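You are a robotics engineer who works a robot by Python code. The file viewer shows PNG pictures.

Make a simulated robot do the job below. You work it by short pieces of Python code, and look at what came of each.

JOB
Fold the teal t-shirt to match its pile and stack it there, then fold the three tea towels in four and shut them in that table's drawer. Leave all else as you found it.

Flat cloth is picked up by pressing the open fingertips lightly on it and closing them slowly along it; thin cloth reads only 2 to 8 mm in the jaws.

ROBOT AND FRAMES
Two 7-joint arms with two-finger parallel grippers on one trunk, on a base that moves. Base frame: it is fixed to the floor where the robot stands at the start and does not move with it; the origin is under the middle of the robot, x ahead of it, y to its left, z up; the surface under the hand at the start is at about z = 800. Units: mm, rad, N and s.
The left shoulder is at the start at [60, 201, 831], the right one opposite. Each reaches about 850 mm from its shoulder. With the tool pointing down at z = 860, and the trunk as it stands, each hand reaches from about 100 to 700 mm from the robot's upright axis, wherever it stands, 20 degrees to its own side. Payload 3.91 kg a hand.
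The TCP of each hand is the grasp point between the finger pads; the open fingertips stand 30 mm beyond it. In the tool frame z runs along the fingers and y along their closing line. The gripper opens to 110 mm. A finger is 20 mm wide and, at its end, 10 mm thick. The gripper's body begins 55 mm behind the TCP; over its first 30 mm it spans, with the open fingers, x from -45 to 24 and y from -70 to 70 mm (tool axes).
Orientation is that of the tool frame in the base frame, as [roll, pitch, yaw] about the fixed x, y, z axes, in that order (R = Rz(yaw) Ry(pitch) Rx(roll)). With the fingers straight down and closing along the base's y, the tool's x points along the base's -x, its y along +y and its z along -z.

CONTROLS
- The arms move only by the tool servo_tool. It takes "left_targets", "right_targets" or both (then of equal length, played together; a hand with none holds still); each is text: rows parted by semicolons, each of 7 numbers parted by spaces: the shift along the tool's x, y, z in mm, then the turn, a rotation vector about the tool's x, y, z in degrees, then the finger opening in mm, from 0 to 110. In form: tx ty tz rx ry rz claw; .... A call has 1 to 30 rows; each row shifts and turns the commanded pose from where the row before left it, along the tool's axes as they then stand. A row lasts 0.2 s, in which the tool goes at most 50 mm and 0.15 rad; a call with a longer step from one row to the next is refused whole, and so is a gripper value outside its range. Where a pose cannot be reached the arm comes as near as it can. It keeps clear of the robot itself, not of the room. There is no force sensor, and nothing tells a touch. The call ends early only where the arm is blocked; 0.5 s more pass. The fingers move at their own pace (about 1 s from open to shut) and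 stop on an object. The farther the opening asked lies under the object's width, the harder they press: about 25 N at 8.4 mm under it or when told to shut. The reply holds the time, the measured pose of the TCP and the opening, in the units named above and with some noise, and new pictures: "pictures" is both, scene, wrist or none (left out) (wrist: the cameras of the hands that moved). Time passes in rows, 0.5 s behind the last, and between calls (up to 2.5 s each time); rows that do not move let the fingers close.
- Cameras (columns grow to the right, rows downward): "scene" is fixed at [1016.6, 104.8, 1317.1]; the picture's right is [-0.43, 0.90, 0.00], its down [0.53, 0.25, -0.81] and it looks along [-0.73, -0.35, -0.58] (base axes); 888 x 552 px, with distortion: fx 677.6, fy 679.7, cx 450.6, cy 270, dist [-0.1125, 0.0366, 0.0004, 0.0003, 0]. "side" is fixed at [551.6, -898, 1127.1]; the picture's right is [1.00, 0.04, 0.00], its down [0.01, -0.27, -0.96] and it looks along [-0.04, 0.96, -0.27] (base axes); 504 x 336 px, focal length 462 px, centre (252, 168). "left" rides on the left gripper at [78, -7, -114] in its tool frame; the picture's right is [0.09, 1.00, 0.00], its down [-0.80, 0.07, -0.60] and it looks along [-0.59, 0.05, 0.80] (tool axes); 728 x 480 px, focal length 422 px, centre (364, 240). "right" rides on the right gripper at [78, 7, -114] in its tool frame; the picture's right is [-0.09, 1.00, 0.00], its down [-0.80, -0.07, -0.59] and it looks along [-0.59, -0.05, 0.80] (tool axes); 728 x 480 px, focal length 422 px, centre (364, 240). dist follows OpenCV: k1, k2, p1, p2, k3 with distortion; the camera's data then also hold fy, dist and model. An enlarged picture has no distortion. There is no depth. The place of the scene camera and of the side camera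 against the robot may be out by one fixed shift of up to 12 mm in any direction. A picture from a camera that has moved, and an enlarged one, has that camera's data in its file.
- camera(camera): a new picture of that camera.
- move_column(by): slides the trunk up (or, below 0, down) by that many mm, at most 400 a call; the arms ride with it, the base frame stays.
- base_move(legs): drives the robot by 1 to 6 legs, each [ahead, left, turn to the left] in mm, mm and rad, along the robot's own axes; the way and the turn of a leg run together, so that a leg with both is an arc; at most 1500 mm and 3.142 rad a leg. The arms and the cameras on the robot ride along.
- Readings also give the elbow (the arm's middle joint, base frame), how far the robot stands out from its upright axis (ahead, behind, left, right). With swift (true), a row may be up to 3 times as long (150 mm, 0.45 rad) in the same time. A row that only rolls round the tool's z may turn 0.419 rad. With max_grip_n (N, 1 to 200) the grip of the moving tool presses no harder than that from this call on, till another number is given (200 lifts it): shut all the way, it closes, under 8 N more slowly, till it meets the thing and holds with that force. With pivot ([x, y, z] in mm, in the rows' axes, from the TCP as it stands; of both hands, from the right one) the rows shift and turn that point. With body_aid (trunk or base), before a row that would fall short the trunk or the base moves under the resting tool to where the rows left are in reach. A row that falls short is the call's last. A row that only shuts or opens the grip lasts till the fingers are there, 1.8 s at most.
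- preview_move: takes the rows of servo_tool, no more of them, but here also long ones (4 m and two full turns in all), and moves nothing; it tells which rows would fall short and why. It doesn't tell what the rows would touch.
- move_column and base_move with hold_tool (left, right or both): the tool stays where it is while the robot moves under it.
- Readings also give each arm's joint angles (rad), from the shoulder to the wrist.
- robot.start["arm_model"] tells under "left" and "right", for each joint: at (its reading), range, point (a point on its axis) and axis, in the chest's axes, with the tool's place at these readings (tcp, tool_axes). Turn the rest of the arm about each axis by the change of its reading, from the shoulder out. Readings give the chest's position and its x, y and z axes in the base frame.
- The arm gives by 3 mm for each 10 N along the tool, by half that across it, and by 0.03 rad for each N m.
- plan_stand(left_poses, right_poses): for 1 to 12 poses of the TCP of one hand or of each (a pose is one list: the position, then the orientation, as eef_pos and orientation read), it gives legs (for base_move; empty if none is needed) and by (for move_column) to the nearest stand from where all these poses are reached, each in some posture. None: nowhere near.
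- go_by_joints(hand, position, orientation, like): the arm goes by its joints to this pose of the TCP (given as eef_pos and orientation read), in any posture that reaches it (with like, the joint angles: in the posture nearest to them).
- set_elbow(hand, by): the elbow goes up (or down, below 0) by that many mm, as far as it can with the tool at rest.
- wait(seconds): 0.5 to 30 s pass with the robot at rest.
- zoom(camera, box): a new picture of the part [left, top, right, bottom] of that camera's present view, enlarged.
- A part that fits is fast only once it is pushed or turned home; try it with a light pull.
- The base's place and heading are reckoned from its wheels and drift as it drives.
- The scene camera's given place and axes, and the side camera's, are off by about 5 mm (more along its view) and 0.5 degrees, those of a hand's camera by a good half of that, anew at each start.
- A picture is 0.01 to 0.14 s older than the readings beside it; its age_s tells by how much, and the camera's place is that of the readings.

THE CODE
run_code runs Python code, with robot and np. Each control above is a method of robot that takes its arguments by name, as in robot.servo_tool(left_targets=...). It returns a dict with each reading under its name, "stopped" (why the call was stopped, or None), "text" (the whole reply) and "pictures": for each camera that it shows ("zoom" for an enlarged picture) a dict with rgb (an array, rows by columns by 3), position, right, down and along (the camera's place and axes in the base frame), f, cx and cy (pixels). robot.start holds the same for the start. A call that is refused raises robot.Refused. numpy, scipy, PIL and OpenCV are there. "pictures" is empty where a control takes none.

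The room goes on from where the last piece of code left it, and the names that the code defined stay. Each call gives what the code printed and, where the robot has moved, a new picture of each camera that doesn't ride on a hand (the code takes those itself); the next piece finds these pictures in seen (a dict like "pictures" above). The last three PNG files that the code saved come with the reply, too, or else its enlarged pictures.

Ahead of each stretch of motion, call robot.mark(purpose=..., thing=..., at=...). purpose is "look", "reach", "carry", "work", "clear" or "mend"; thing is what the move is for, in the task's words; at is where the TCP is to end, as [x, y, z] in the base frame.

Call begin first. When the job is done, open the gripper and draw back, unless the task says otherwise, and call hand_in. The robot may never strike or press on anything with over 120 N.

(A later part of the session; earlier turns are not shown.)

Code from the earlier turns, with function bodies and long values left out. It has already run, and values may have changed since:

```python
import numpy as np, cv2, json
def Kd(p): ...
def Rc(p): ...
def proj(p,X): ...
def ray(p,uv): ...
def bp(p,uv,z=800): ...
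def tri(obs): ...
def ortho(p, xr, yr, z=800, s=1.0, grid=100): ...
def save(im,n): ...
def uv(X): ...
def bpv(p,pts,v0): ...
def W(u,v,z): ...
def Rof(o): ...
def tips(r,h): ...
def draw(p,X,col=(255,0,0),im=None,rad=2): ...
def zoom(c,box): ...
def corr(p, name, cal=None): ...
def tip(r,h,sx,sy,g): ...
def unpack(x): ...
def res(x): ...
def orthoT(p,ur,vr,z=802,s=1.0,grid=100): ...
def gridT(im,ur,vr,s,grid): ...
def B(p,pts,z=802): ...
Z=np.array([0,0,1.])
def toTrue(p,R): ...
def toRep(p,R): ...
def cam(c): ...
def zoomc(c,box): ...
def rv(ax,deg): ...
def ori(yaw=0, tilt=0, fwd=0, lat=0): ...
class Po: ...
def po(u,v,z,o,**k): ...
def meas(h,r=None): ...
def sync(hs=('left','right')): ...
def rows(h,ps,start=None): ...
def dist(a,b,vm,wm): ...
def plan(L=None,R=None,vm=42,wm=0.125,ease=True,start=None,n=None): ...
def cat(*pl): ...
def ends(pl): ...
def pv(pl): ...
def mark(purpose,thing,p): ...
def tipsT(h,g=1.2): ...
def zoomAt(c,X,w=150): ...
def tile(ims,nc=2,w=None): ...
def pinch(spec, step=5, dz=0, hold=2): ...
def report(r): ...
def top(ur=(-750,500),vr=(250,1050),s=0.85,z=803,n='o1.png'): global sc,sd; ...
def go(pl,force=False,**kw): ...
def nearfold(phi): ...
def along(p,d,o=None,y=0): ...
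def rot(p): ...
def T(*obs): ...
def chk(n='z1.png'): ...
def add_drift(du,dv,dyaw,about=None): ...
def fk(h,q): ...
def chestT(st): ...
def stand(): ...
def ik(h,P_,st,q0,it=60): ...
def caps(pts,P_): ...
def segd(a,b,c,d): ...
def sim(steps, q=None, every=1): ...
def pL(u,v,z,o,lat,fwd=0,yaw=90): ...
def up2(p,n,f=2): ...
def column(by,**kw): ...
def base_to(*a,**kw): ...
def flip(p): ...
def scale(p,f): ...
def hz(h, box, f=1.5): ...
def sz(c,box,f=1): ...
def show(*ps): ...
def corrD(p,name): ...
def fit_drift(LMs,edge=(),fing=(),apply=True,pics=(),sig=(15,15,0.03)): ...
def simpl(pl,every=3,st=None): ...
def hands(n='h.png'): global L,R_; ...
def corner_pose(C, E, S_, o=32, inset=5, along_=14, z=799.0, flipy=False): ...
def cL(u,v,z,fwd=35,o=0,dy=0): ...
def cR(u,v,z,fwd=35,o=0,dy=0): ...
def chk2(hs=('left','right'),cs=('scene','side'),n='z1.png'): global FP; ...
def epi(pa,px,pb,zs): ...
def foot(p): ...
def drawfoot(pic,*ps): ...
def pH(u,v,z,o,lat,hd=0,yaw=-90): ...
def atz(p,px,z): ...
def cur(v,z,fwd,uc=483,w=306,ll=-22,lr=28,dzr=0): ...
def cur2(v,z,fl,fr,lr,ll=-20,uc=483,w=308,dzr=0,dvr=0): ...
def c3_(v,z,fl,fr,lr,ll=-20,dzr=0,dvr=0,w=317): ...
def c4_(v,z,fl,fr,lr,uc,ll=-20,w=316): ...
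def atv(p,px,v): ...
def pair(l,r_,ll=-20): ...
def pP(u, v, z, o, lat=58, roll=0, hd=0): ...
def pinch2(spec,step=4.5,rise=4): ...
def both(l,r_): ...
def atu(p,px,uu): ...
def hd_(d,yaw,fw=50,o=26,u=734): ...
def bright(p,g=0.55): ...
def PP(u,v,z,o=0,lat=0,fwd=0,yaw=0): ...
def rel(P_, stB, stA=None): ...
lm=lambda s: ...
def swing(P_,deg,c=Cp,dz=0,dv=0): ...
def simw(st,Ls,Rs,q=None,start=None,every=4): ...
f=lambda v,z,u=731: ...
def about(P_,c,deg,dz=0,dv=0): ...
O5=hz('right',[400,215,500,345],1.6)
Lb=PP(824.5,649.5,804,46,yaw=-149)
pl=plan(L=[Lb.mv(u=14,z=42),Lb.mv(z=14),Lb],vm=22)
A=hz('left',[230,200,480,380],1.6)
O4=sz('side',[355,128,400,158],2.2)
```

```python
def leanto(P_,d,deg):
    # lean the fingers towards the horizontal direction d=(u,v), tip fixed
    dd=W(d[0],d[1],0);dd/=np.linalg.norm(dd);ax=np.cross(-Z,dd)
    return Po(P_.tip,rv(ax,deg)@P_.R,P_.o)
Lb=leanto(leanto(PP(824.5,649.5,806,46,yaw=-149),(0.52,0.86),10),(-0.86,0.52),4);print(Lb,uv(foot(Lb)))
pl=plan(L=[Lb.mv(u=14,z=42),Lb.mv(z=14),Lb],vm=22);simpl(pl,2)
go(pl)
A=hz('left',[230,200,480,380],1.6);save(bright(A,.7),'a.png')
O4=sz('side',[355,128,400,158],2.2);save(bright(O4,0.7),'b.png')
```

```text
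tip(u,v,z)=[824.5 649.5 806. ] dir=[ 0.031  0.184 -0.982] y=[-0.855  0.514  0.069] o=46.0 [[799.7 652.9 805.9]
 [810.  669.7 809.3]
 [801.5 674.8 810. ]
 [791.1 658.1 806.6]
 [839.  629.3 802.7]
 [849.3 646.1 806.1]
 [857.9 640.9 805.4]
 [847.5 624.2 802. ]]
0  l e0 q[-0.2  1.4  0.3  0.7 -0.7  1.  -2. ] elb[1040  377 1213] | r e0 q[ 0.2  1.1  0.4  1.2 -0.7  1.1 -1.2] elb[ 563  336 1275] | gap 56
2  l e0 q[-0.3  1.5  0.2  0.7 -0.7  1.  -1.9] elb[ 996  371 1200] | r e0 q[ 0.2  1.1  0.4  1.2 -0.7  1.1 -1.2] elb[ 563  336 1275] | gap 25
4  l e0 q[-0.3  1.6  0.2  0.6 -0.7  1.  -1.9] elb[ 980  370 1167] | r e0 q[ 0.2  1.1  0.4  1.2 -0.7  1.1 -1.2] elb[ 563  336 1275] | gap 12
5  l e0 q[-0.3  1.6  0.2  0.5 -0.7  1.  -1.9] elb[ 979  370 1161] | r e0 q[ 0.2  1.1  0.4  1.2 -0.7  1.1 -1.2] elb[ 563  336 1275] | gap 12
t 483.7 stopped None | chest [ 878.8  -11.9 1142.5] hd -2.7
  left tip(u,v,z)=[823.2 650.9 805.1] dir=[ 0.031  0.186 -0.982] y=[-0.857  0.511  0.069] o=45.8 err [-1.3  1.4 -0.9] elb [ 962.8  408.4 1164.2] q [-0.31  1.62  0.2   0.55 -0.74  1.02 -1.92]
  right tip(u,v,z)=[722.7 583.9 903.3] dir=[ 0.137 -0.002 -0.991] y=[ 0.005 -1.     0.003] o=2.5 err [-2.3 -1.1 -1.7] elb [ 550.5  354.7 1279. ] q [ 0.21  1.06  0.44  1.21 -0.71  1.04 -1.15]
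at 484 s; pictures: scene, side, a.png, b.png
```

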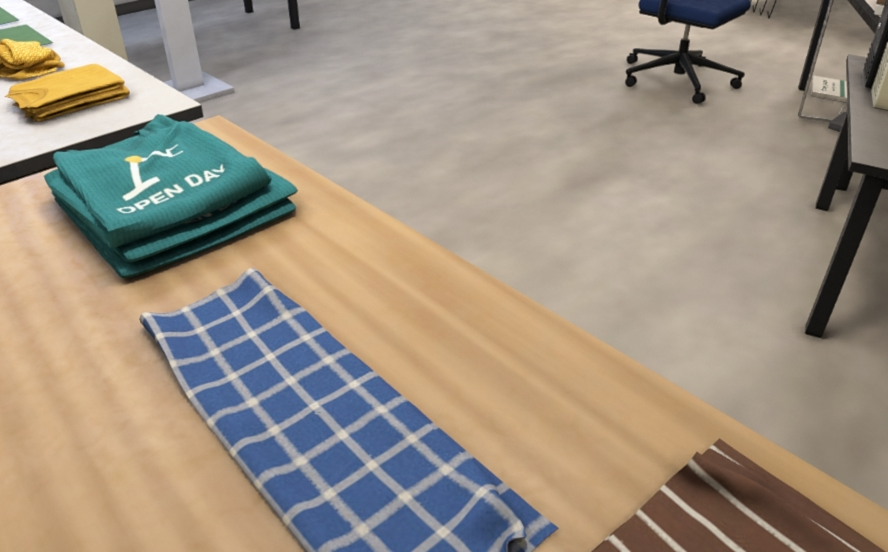

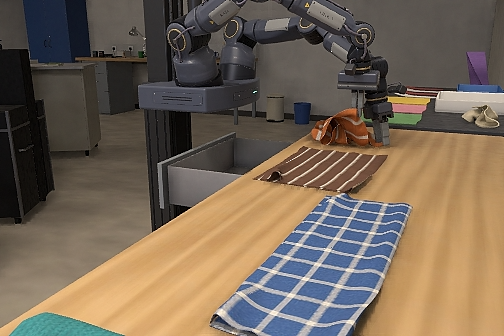

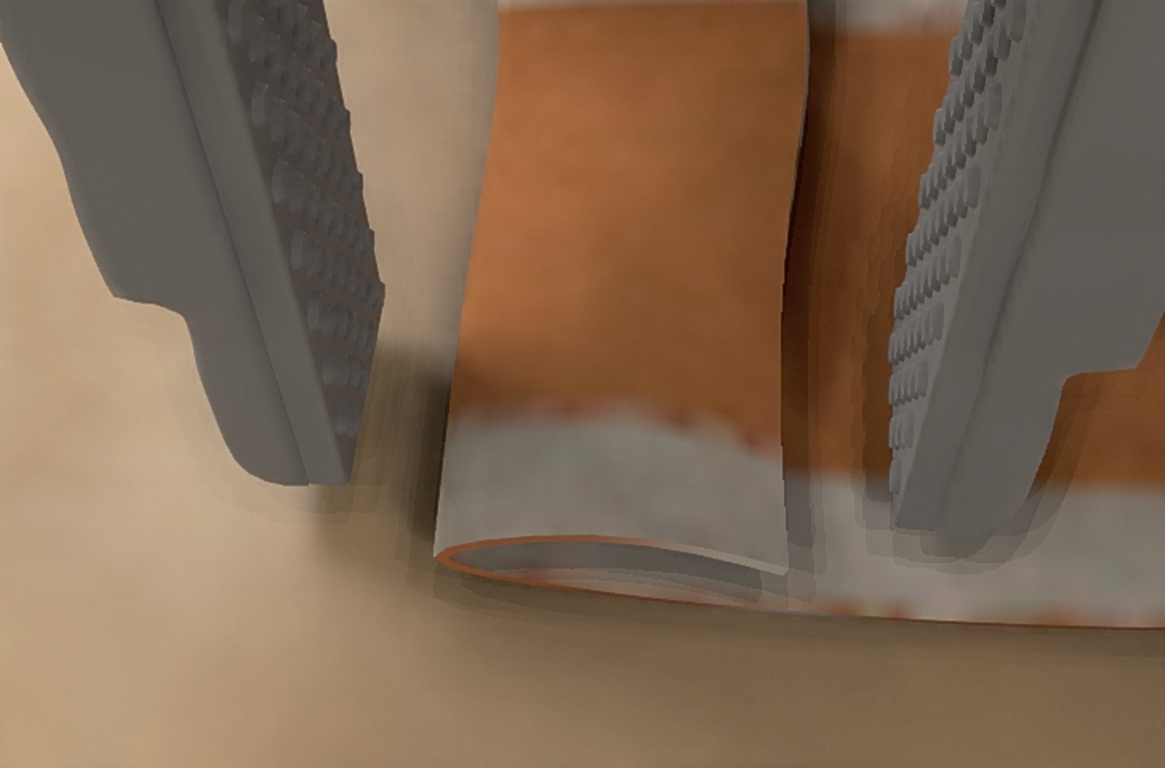

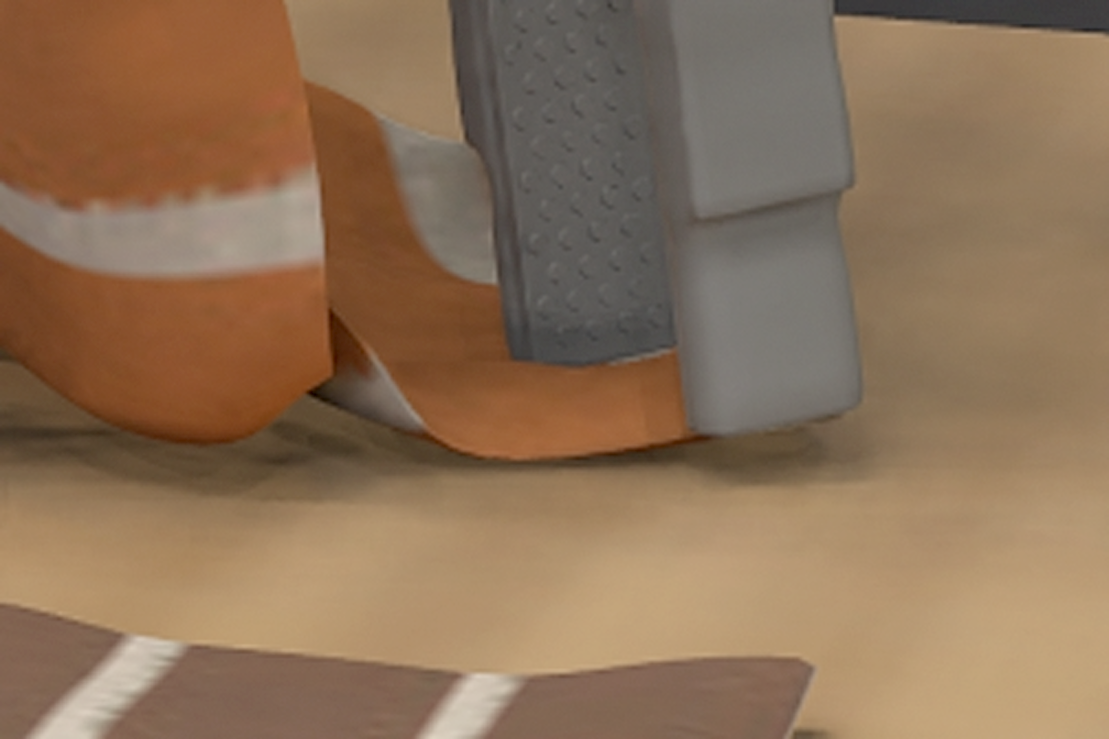

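```python
Lc=leanto(leanto(PP(825.3,648.5,805,46,yaw=-149),(0.52,0.86),10),(-0.86,0.52),-0.5)
o_=lambda o,dz=0:Po(Lc.tip+Z*dz,Lc.R,o)
go({'left':[o_(42),o_(37,0.2),o_(33,0.1),o_(29,0.3),o_(25,1),o_(21,2)]})
A=hz('left',[260,220,470,370],1.6);save(bright(A,.7),'a.png')
O4=sz('side',[355,128,400,158],2.2);save(bright(O4,0.7),'b.png')
```

```text
t 486.9 stopped None | chest [ 878.8  -11.9 1142.5] hd -2.7
  left tip(u,v,z)=[824.6 649.8 807.7] dir=[ 0.096  0.141 -0.985] y=[-0.859  0.511 -0.01 ] o=20.6 err [-0.7  1.3  0.7] elb [ 945.6  405.9 1141.2] q [-0.34  1.7   0.2   0.36 -0.73  1.18 -1.99]
  right tip(u,v,z)=[722.6 584.  903.2] dir=[ 0.137 -0.002 -0.991] y=[ 0.005 -1.     0.003] o=2.5 err [-2.4 -1.  -1.8] elb [ 552.2  357.2 1275.8] q [ 0.21  1.06  0.44  1.21 -0.71  1.04 -1.15]
at 487 s; pictures: scene, side, a.png, b.png
```

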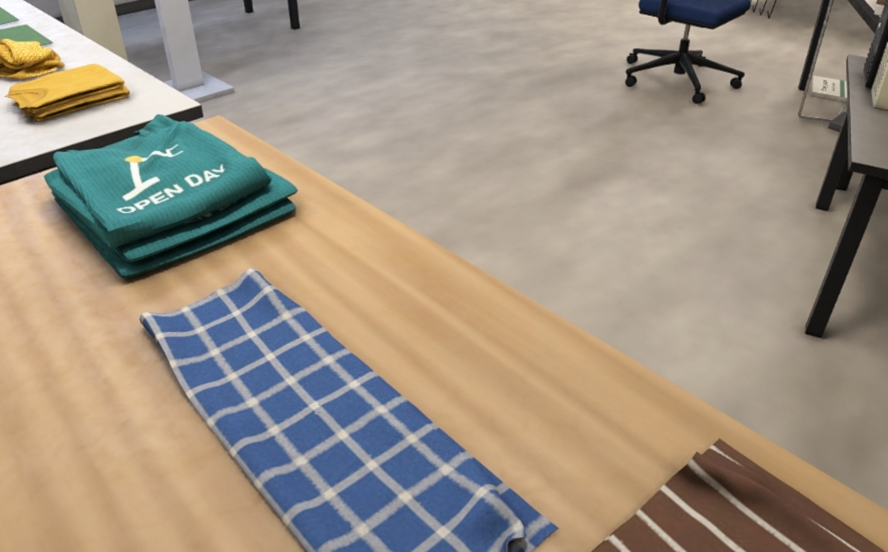

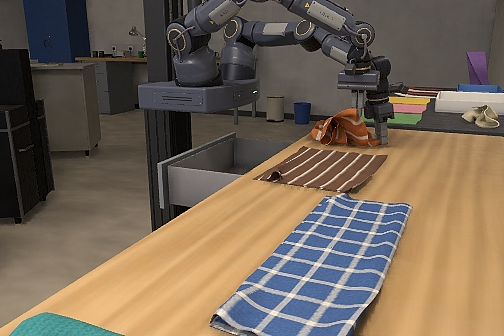

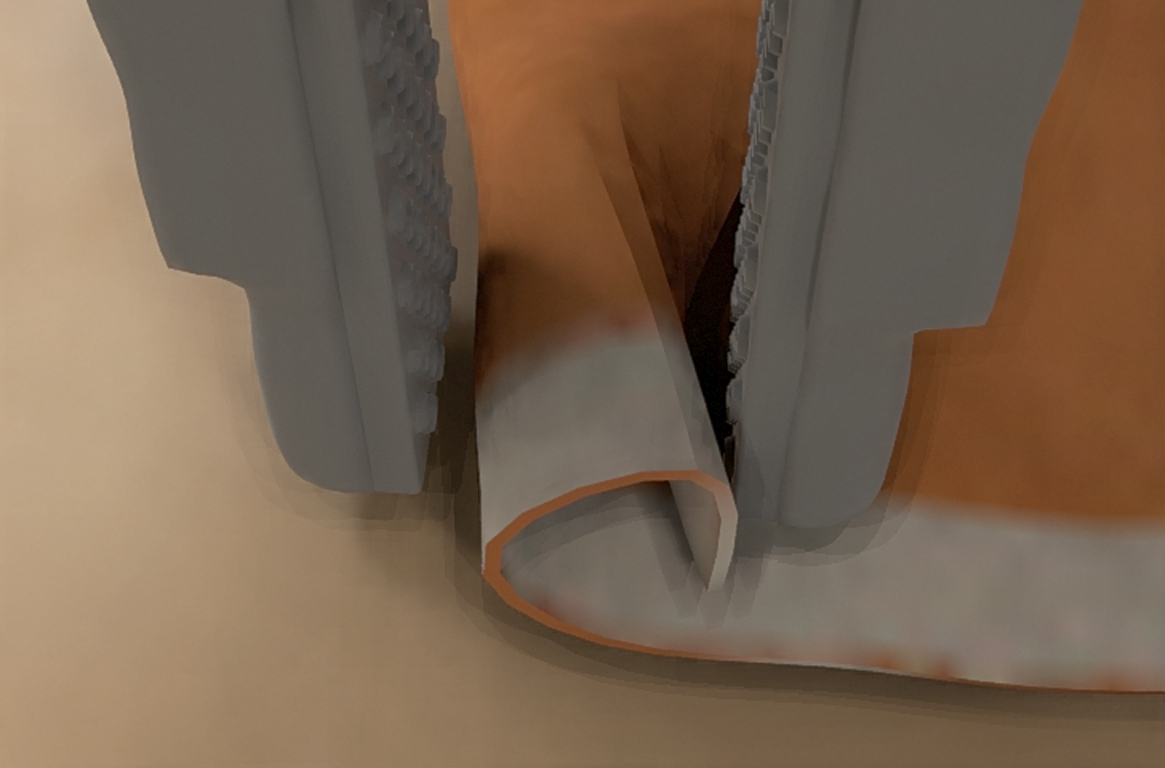

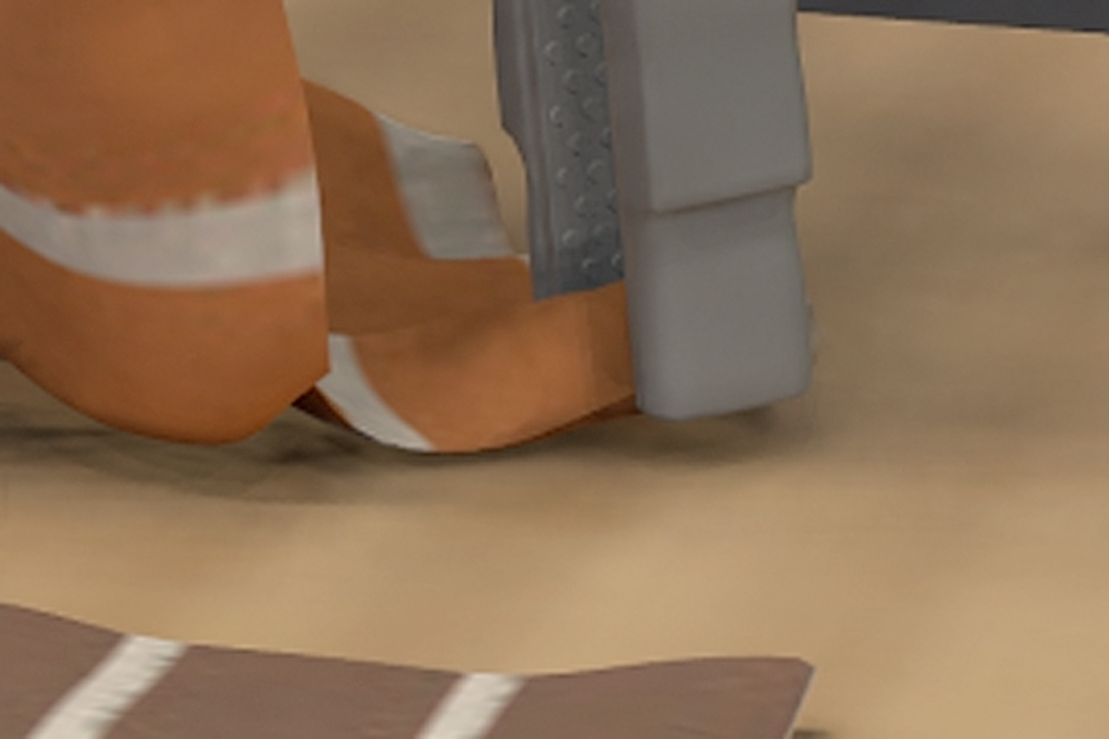

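```python
go({'left':[o_(16,3),o_(11,3.6),o_(6,3.8),o_(0,4),o_(0,4.4)]})
A=hz('left',[260,220,470,370],1.6);save(bright(A,.7),'a.png')
```

```text
t 489.2 stopped None | chest [ 878.7  -12.1 1142.5] hd -2.7
  left tip(u,v,z)=[824.7 647.6 811.6] dir=[ 0.09   0.145 -0.985] y=[-0.855  0.519 -0.002] o=2.6 err [-0.6 -0.9  2.2] elb [ 951.2  407.6 1147.9] q [-0.34  1.68  0.2   0.41 -0.73  1.16 -1.96]
  right tip(u,v,z)=[722.6 583.9 903.2] dir=[ 0.137 -0.002 -0.991] y=[ 0.005 -1.     0.003] o=2.5 err [-2.4 -1.1 -1.8] elb [ 552.2  357.2 1275.8] q [ 0.21  1.06  0.44  1.21 -0.71  1.05 -1.15]
at 489 s; pictures: scene, side, a.png
```

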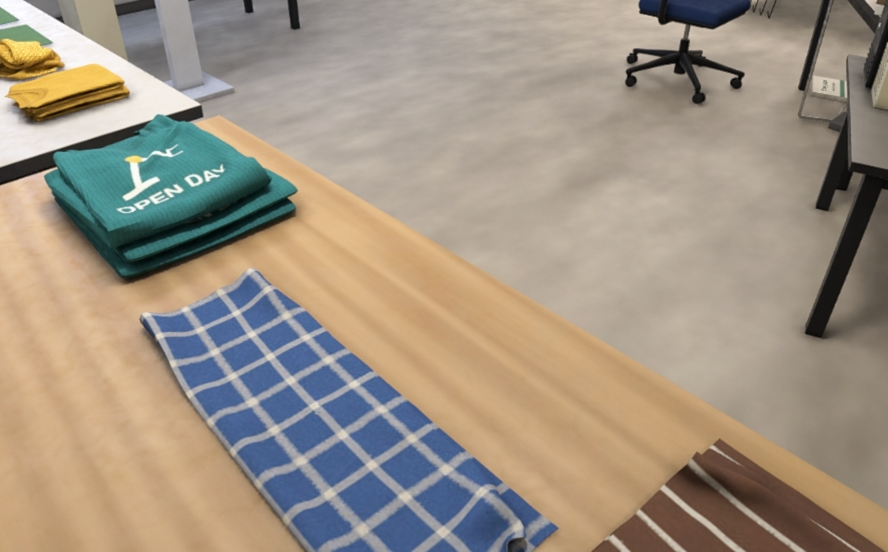

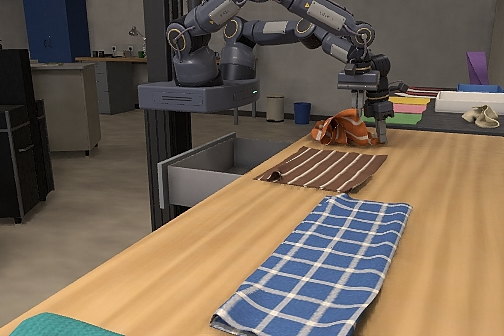

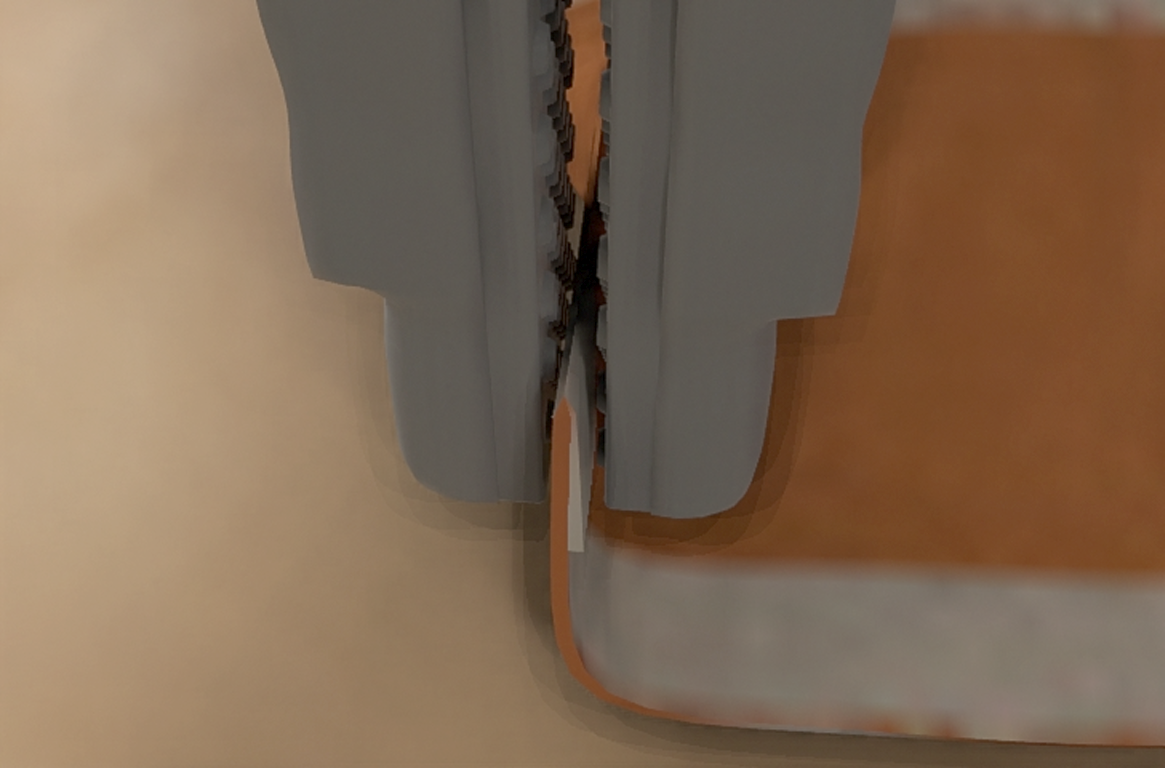

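```python
Lw=[PP(845,640,870,0,yaw=-138,fwd=10),PP(960,590,980,0,yaw=-105,fwd=12),PP(1052,530,1110,0,yaw=-90,fwd=18),PP(1058,450,1295,0,yaw=-90,fwd=30)]
Rw=[PP(722,582,920,0,yaw=92,lat=8),PP(730,570,995,0,yaw=105,fwd=8,lat=8),PP(742,530,1110,0,yaw=125,fwd=18,lat=8),PP(742,450,1295,0,yaw=135,fwd=30,lat=8)]
pl=plan(L=Lw,R=Rw,vm=34);simpl(pl,4)
mark('mend','orange tea towel',Lw[-1])
go(pl);hands()
O4=sz('side',[240,0,440,165],2.2);save(bright(O4,0.8),'b.png')
```

```text
0  l e0 q[-0.3  1.6  0.2  0.5 -0.7  1.1 -1.9] elb[ 974  367 1168] | r e0 q[ 0.2  1.1  0.5  1.2 -0.7  1.1 -1.2] elb[ 561  334 1276] | gap 11
4  l e0 q[-0.2  1.1  0.1  1.1 -0.7  0.9 -1.4] elb[1060  344 1303] | r e0 q[ 0.2  0.9  0.5  1.3 -0.7  1.  -1.3] elb[ 551  311 1311] | gap 77
8  l e0 q[-0.2  0.7  0.1  1.5 -0.6  0.9 -1.2] elb[1128  270 1392] | r e0 q[ 0.2  0.7  0.6  1.5 -0.8  1.  -1.4] elb[ 542  268 1358] | gap 164
12  l e0 q[-0.2  0.4  0.1  1.6 -0.5  1.  -1.1] elb[1167  171 1444] | r e0 q[ 0.3  0.5  0.7  1.6 -0.7  1.  -1.6] elb[ 534  197 1409] | gap 212
16  l e0 q[-0.3  0.1  0.1  1.6 -0.5  1.1 -1.1] elb[1188   78 1461] | r e0 q[ 0.3  0.2  0.9  1.6 -0.6  1.1 -1.8] elb[ 545  100 1449] | gap 214
18  l e0 q[-0.3  0.   0.2  1.6 -0.6  1.2 -1.1] elb[1194   54 1460] | r e0 q[ 0.4  0.1  0.9  1.6 -0.5  1.2 -1.9] elb[ 555   65 1457] | gap 214
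t 493.5 stopped None | chest [ 879.6  -13.2 1142.7] hd -2.7
  left tip(u,v,z)=[1057.1  447.3 1294.1] dir=[-0.012  0.5   -0.866] y=[0.003 0.866 0.5  ] o=2.5 err [-0.9 -2.7 -0.9] elb [1198.6  100.4 1461.6] q [-0.27  0.01  0.19  1.6  -0.54  1.21 -1.09]
  right tip(u,v,z)=[ 745.5  447.3 1296.5] dir=[ 0.147  0.49  -0.859] y=[-0.703 -0.559 -0.439] o=2.5 err [ 3.5 -2.7  1.5] elb [ 560.6   82.6 1457.8] q [ 0.35  0.05  0.88  1.59 -0.47  1.17 -1.87]
at 494 s; pictures: scene, side, h.png, b.png
```

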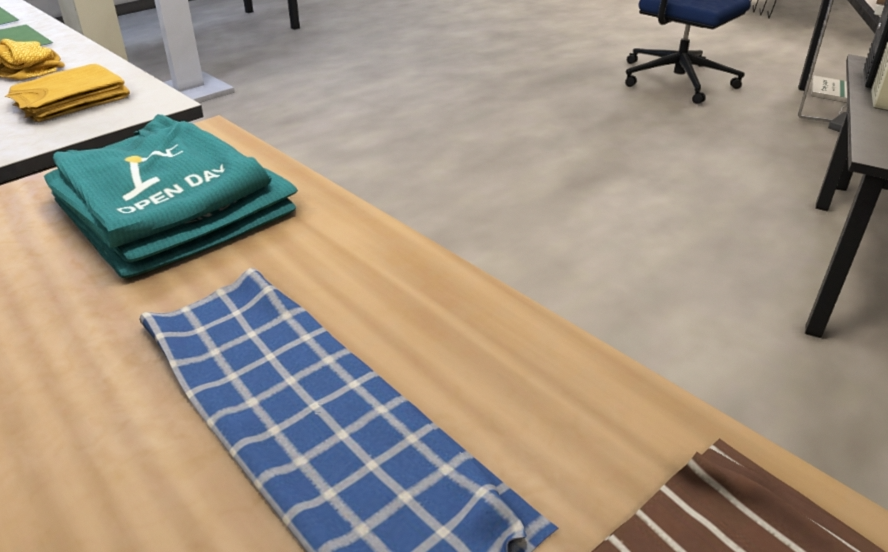

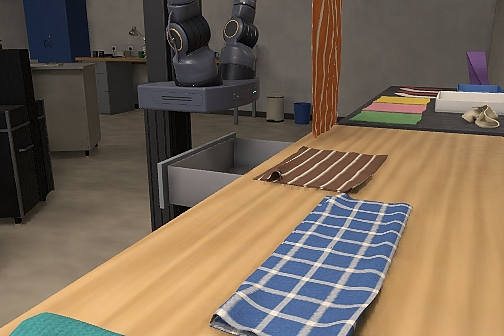

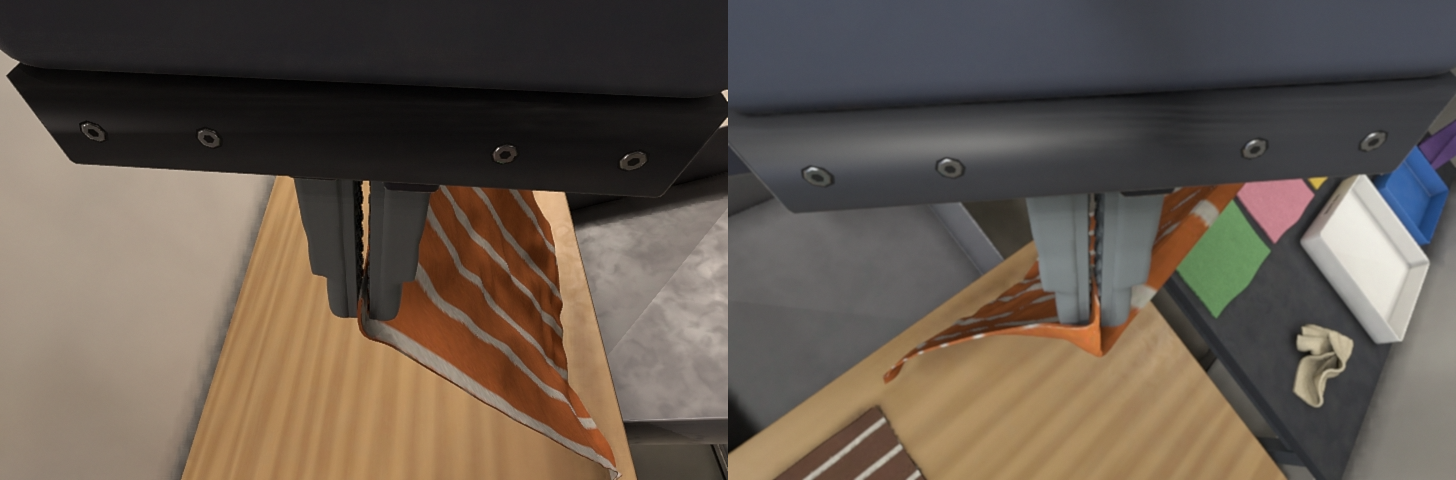

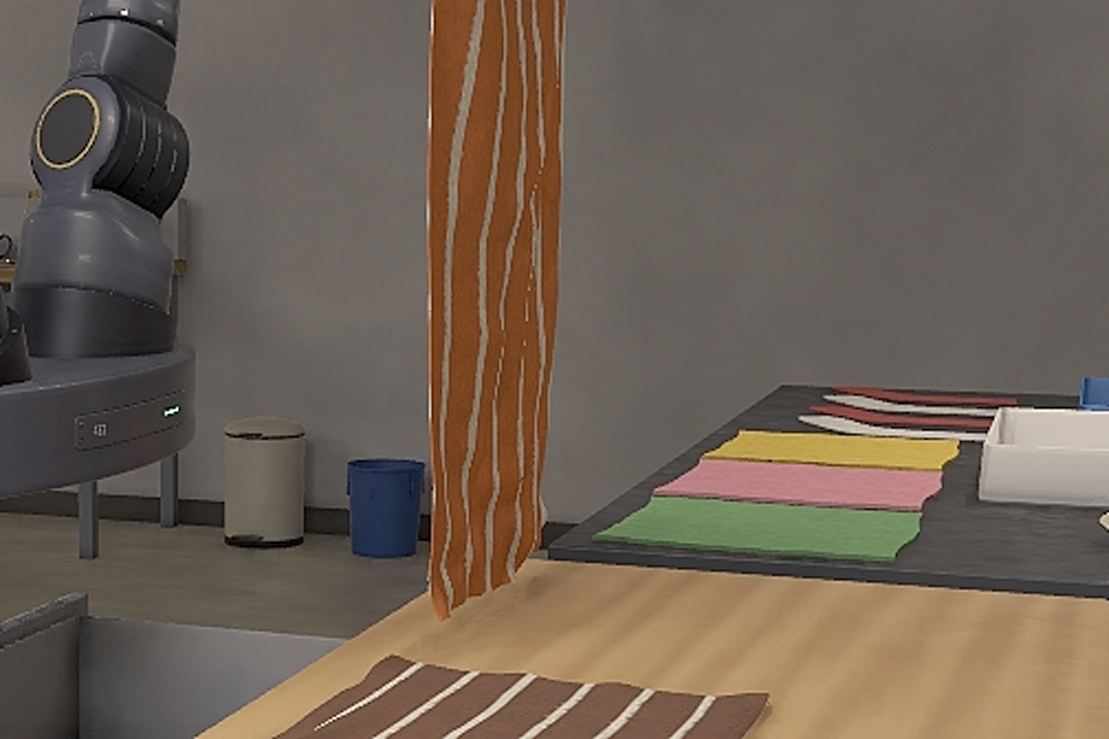

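```python
print('bottom',atu(O4,(445,620),730),atu(O4,(512,580),1000))
zb=atu(O4,(445,620),730)[2];Lh_=1295-zb;print(Lh_)
def two(v,z,fw=30,ul=1057,ur=744,yr=135): return PP(ul,v,z,0,yaw=-90,fwd=fw),PP(ur,v,z,0,yaw=yr,fwd=fw,lat=8)
wp=[two(385,1290),two(345,800+Lh_-12),two(350,800+Lh_-40),two(400,800+Lh_-44),two(470,800+Lh_-50),two(515,800+Lh_-62)]
pl=plan(L=[w[0] for w in wp],R=[w[1] for w in wp],vm=20);simpl(pl,5)
mark('work','orange tea towel',wp[-1][0])
go(pl);hands()
O4=sz('side',[270,60,410,165],2.2);save(bright(O4,0.8),'b.png')
```

```text
bottom [730. 456. 826.] [1000.  436.  805.]
469.0
0  l e0 q[-0.3 -0.   0.2  1.6 -0.6  1.2 -1.1] elb[1197   44 1460] | r e0 q[ 0.4  0.   0.9  1.6 -0.4  1.2 -1.9] elb[ 560   50 1459] | gap 213
5  l e0 q[-0.3 -0.3  0.2  1.9 -0.5  1.2 -1. ] elb[1219  -35 1440] | r e0 q[ 0.3 -0.3  0.7  1.9 -0.1  1.1 -2. ] elb[ 603  -62 1454] | gap 211
10  l e0 q[-0.3 -0.1  0.2  1.9 -0.6  1.  -1. ] elb[1203   19 1456] | r e0 q[ 0.4 -0.1  0.9  1.9 -0.4  0.9 -1.9] elb[ 576   16 1463] | gap 211
15  l e0 q[-0.2  0.2  0.1  1.7 -0.6  1.  -1.1] elb[1182  108 1459] | r e0 q[ 0.4  0.3  0.9  1.7 -0.7  1.  -1.7] elb[ 535  134 1436] | gap 211
16  l e0 q[-0.2  0.2  0.1  1.6 -0.6  0.9 -1.1] elb[1180  115 1458] | r e0 q[ 0.3  0.3  0.9  1.6 -0.7  1.  -1.7] elb[ 534  142 1433] | gap 211
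t 498.0 stopped None | chest [ 879.6  -12.6 1142.4] hd -2.7
  left tip(u,v,z)=[1057.2  511.4 1208.2] dir=[-0.009  0.502 -0.865] y=[0.004 0.865 0.502] o=2.5 err [ 0.2 -3.6  1.2] elb [1184.2  161.7 1456.3] q [-0.21  0.19  0.13  1.67 -0.6   0.94 -1.06]
  right tip(u,v,z)=[ 746.3  511.3 1208.2] dir=[ 0.142  0.496 -0.857] y=[-0.705 -0.557 -0.439] o=2.5 err [ 2.3 -3.7  1.2] elb [ 534.3  161.5 1433.8] q [ 0.34  0.29  0.85  1.66 -0.72  0.98 -1.73]
at 499 s; pictures: scene, side, h.png, b.png
```

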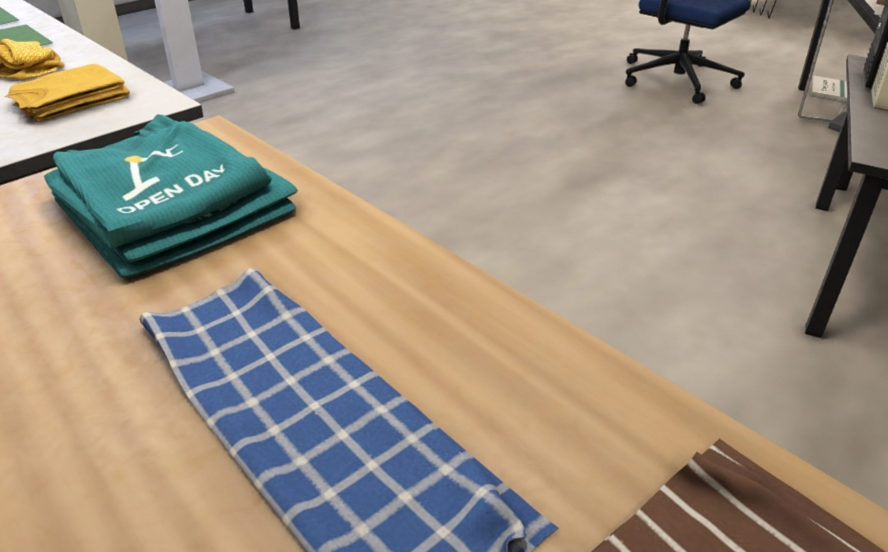

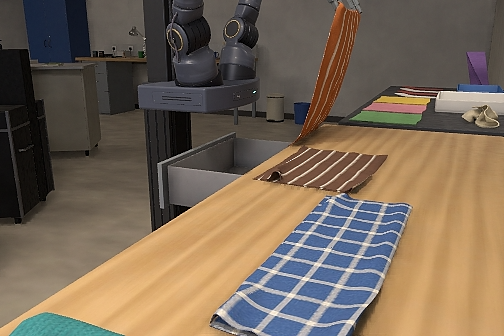

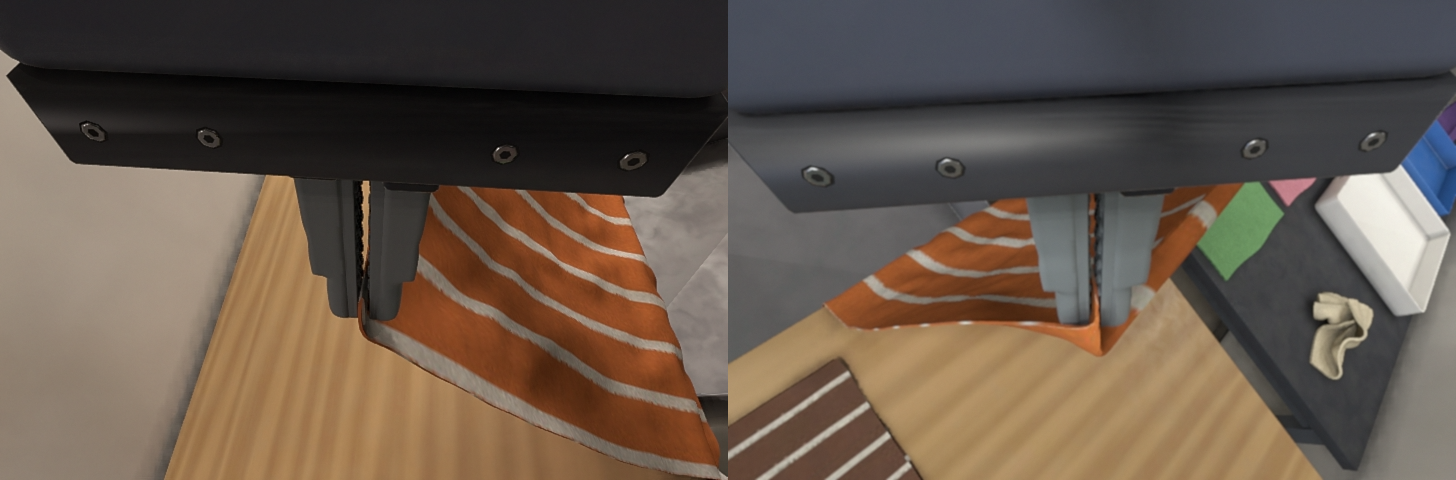

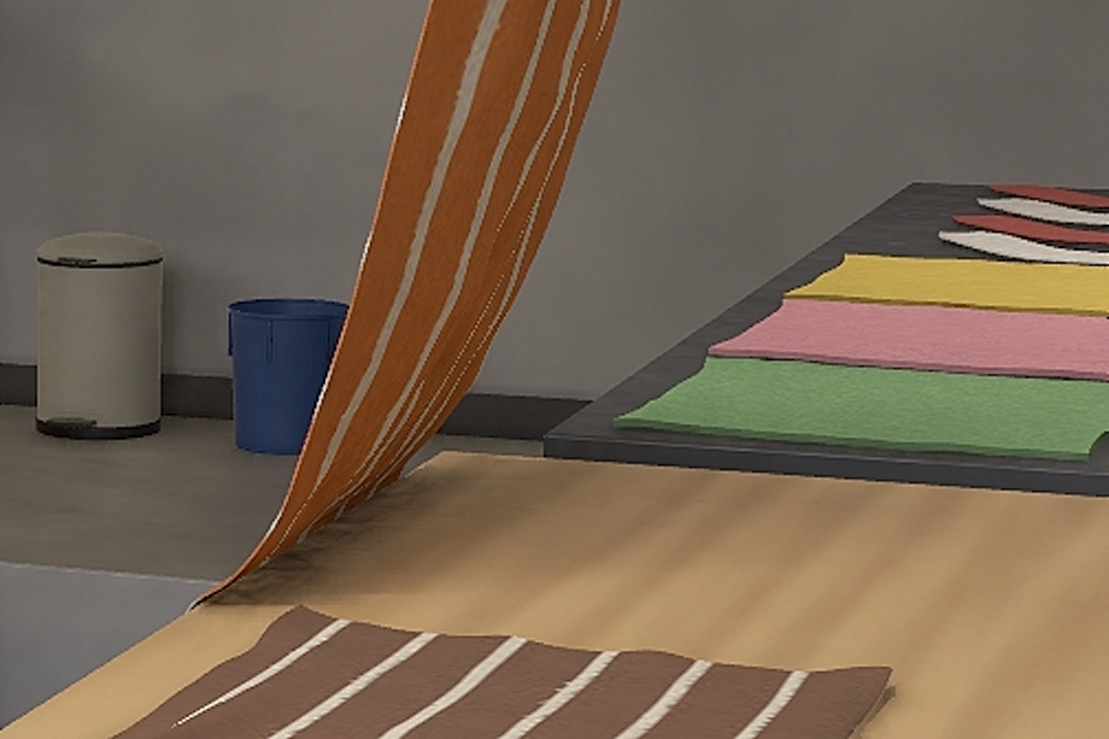

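```python
wp=[two(550,1198),two(590,1178)]
pl=plan(L=[w[0] for w in wp],R=[w[1] for w in wp],vm=18)
go(pl);hands()
O4=sz('side',[270,60,410,165],2.2);save(bright(O4,0.8),'b.png')
```

```text
t 500.3 stopped None | chest [ 879.   -10.5 1142.1] hd -2.7
  left tip(u,v,z)=[1056.4  588.4 1177.4] dir=[-0.011  0.501 -0.865] y=[0.002 0.866 0.501] o=2.5 err [-0.6 -1.6 -0.6] elb [1162.2  232.1 1441.3] q [-0.16  0.41  0.11  1.46 -0.6   0.89 -1.12]
  right tip(u,v,z)=[ 746.   587.  1179.6] dir=[ 0.144  0.497 -0.856] y=[-0.703 -0.557 -0.442] o=2.5 err [ 2.  -3.   1.6] elb [ 534.7  233.6 1405.9] q [ 0.25  0.52  0.76  1.45 -0.85  0.99 -1.75]
at 501 s; pictures: scene, side, h.png, b.png
```

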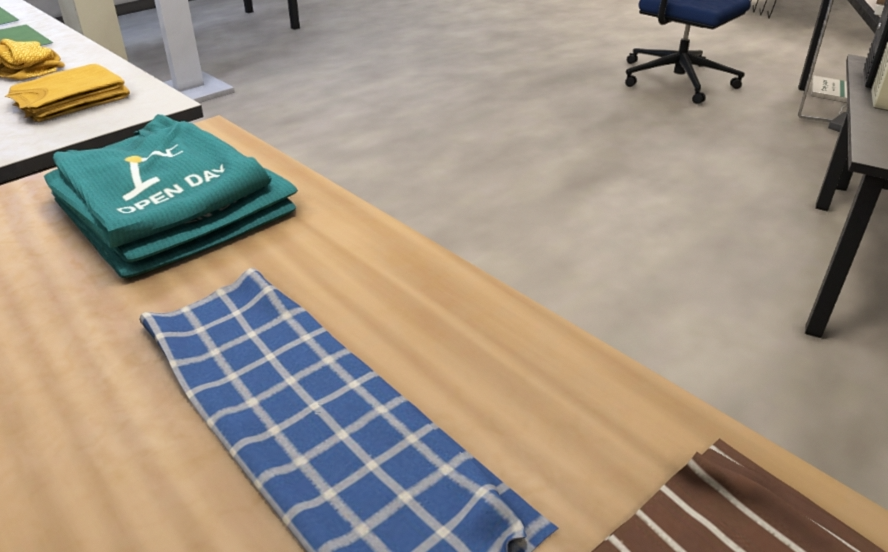

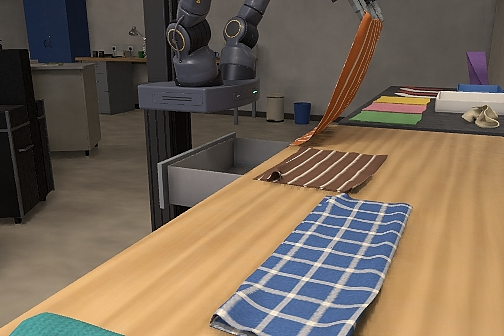

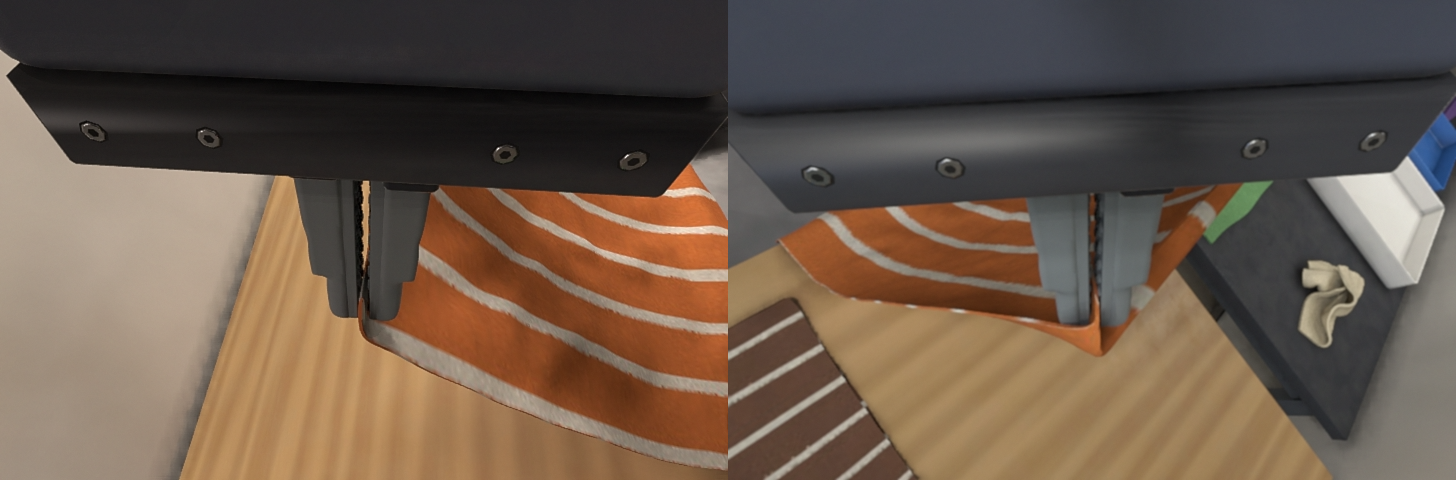

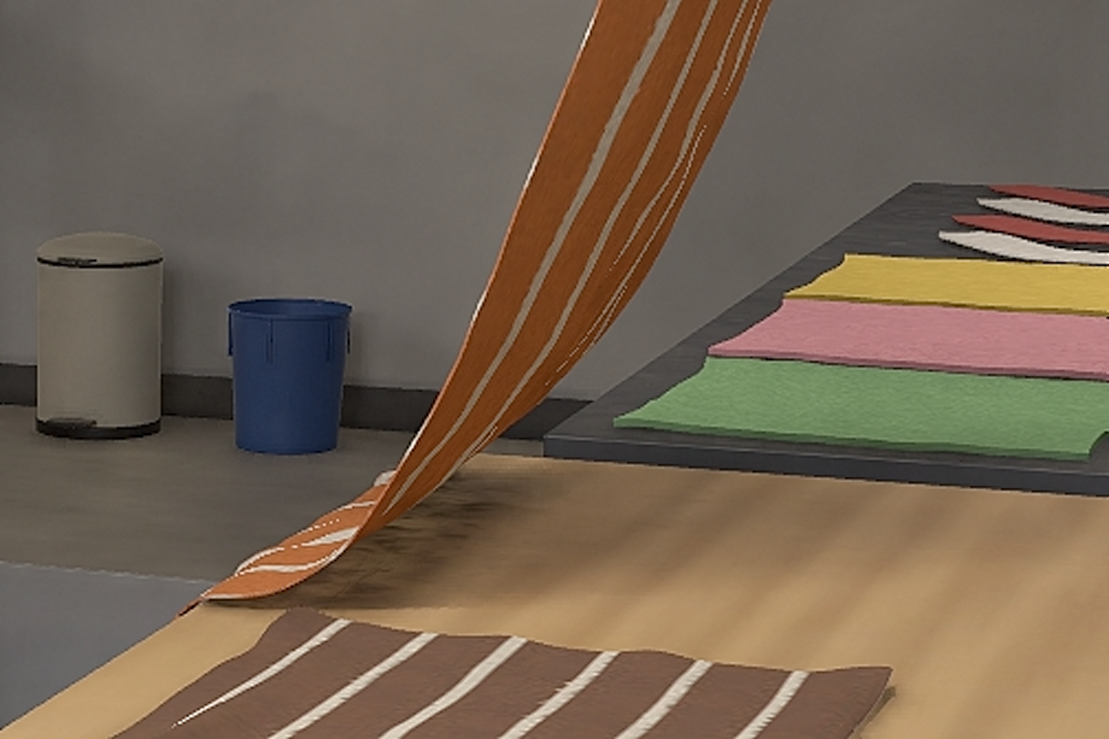

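```python
wp=[two(638,1176),two(675,1125),two(700,1060),two(705,1025)]
pl=plan(L=[w[0] for w in wp],R=[w[1] for w in wp],vm=20)
go(pl);hands()
O4=sz('side',[270,60,430,165],2.2);save(bright(O4,0.8),'b.png')
```

```text
t 505.9 stopped None | chest [ 881.1   -9.5 1144. ] hd -2.7
  left tip(u,v,z)=[1056.   703.9 1027. ] dir=[-0.009  0.501 -0.865] y=[0.004 0.866 0.501] o=2.5 err [-1.  -1.1  2. ] elb [1132.1  354.3 1351.5] q [-0.06  0.88  0.06  1.16 -0.64  0.67 -1.15]
  right tip(u,v,z)=[ 745.5  702.1 1026.5] dir=[ 0.145  0.496 -0.856] y=[-0.704 -0.556 -0.442] o=2.5 err [ 1.5 -2.9  1.5] elb [ 555.3  342.5 1309.1] q [ 0.19  0.97  0.61  1.16 -1.04  0.8  -1.8 ]
at 507 s; pictures: scene, side, h.png, b.png
```

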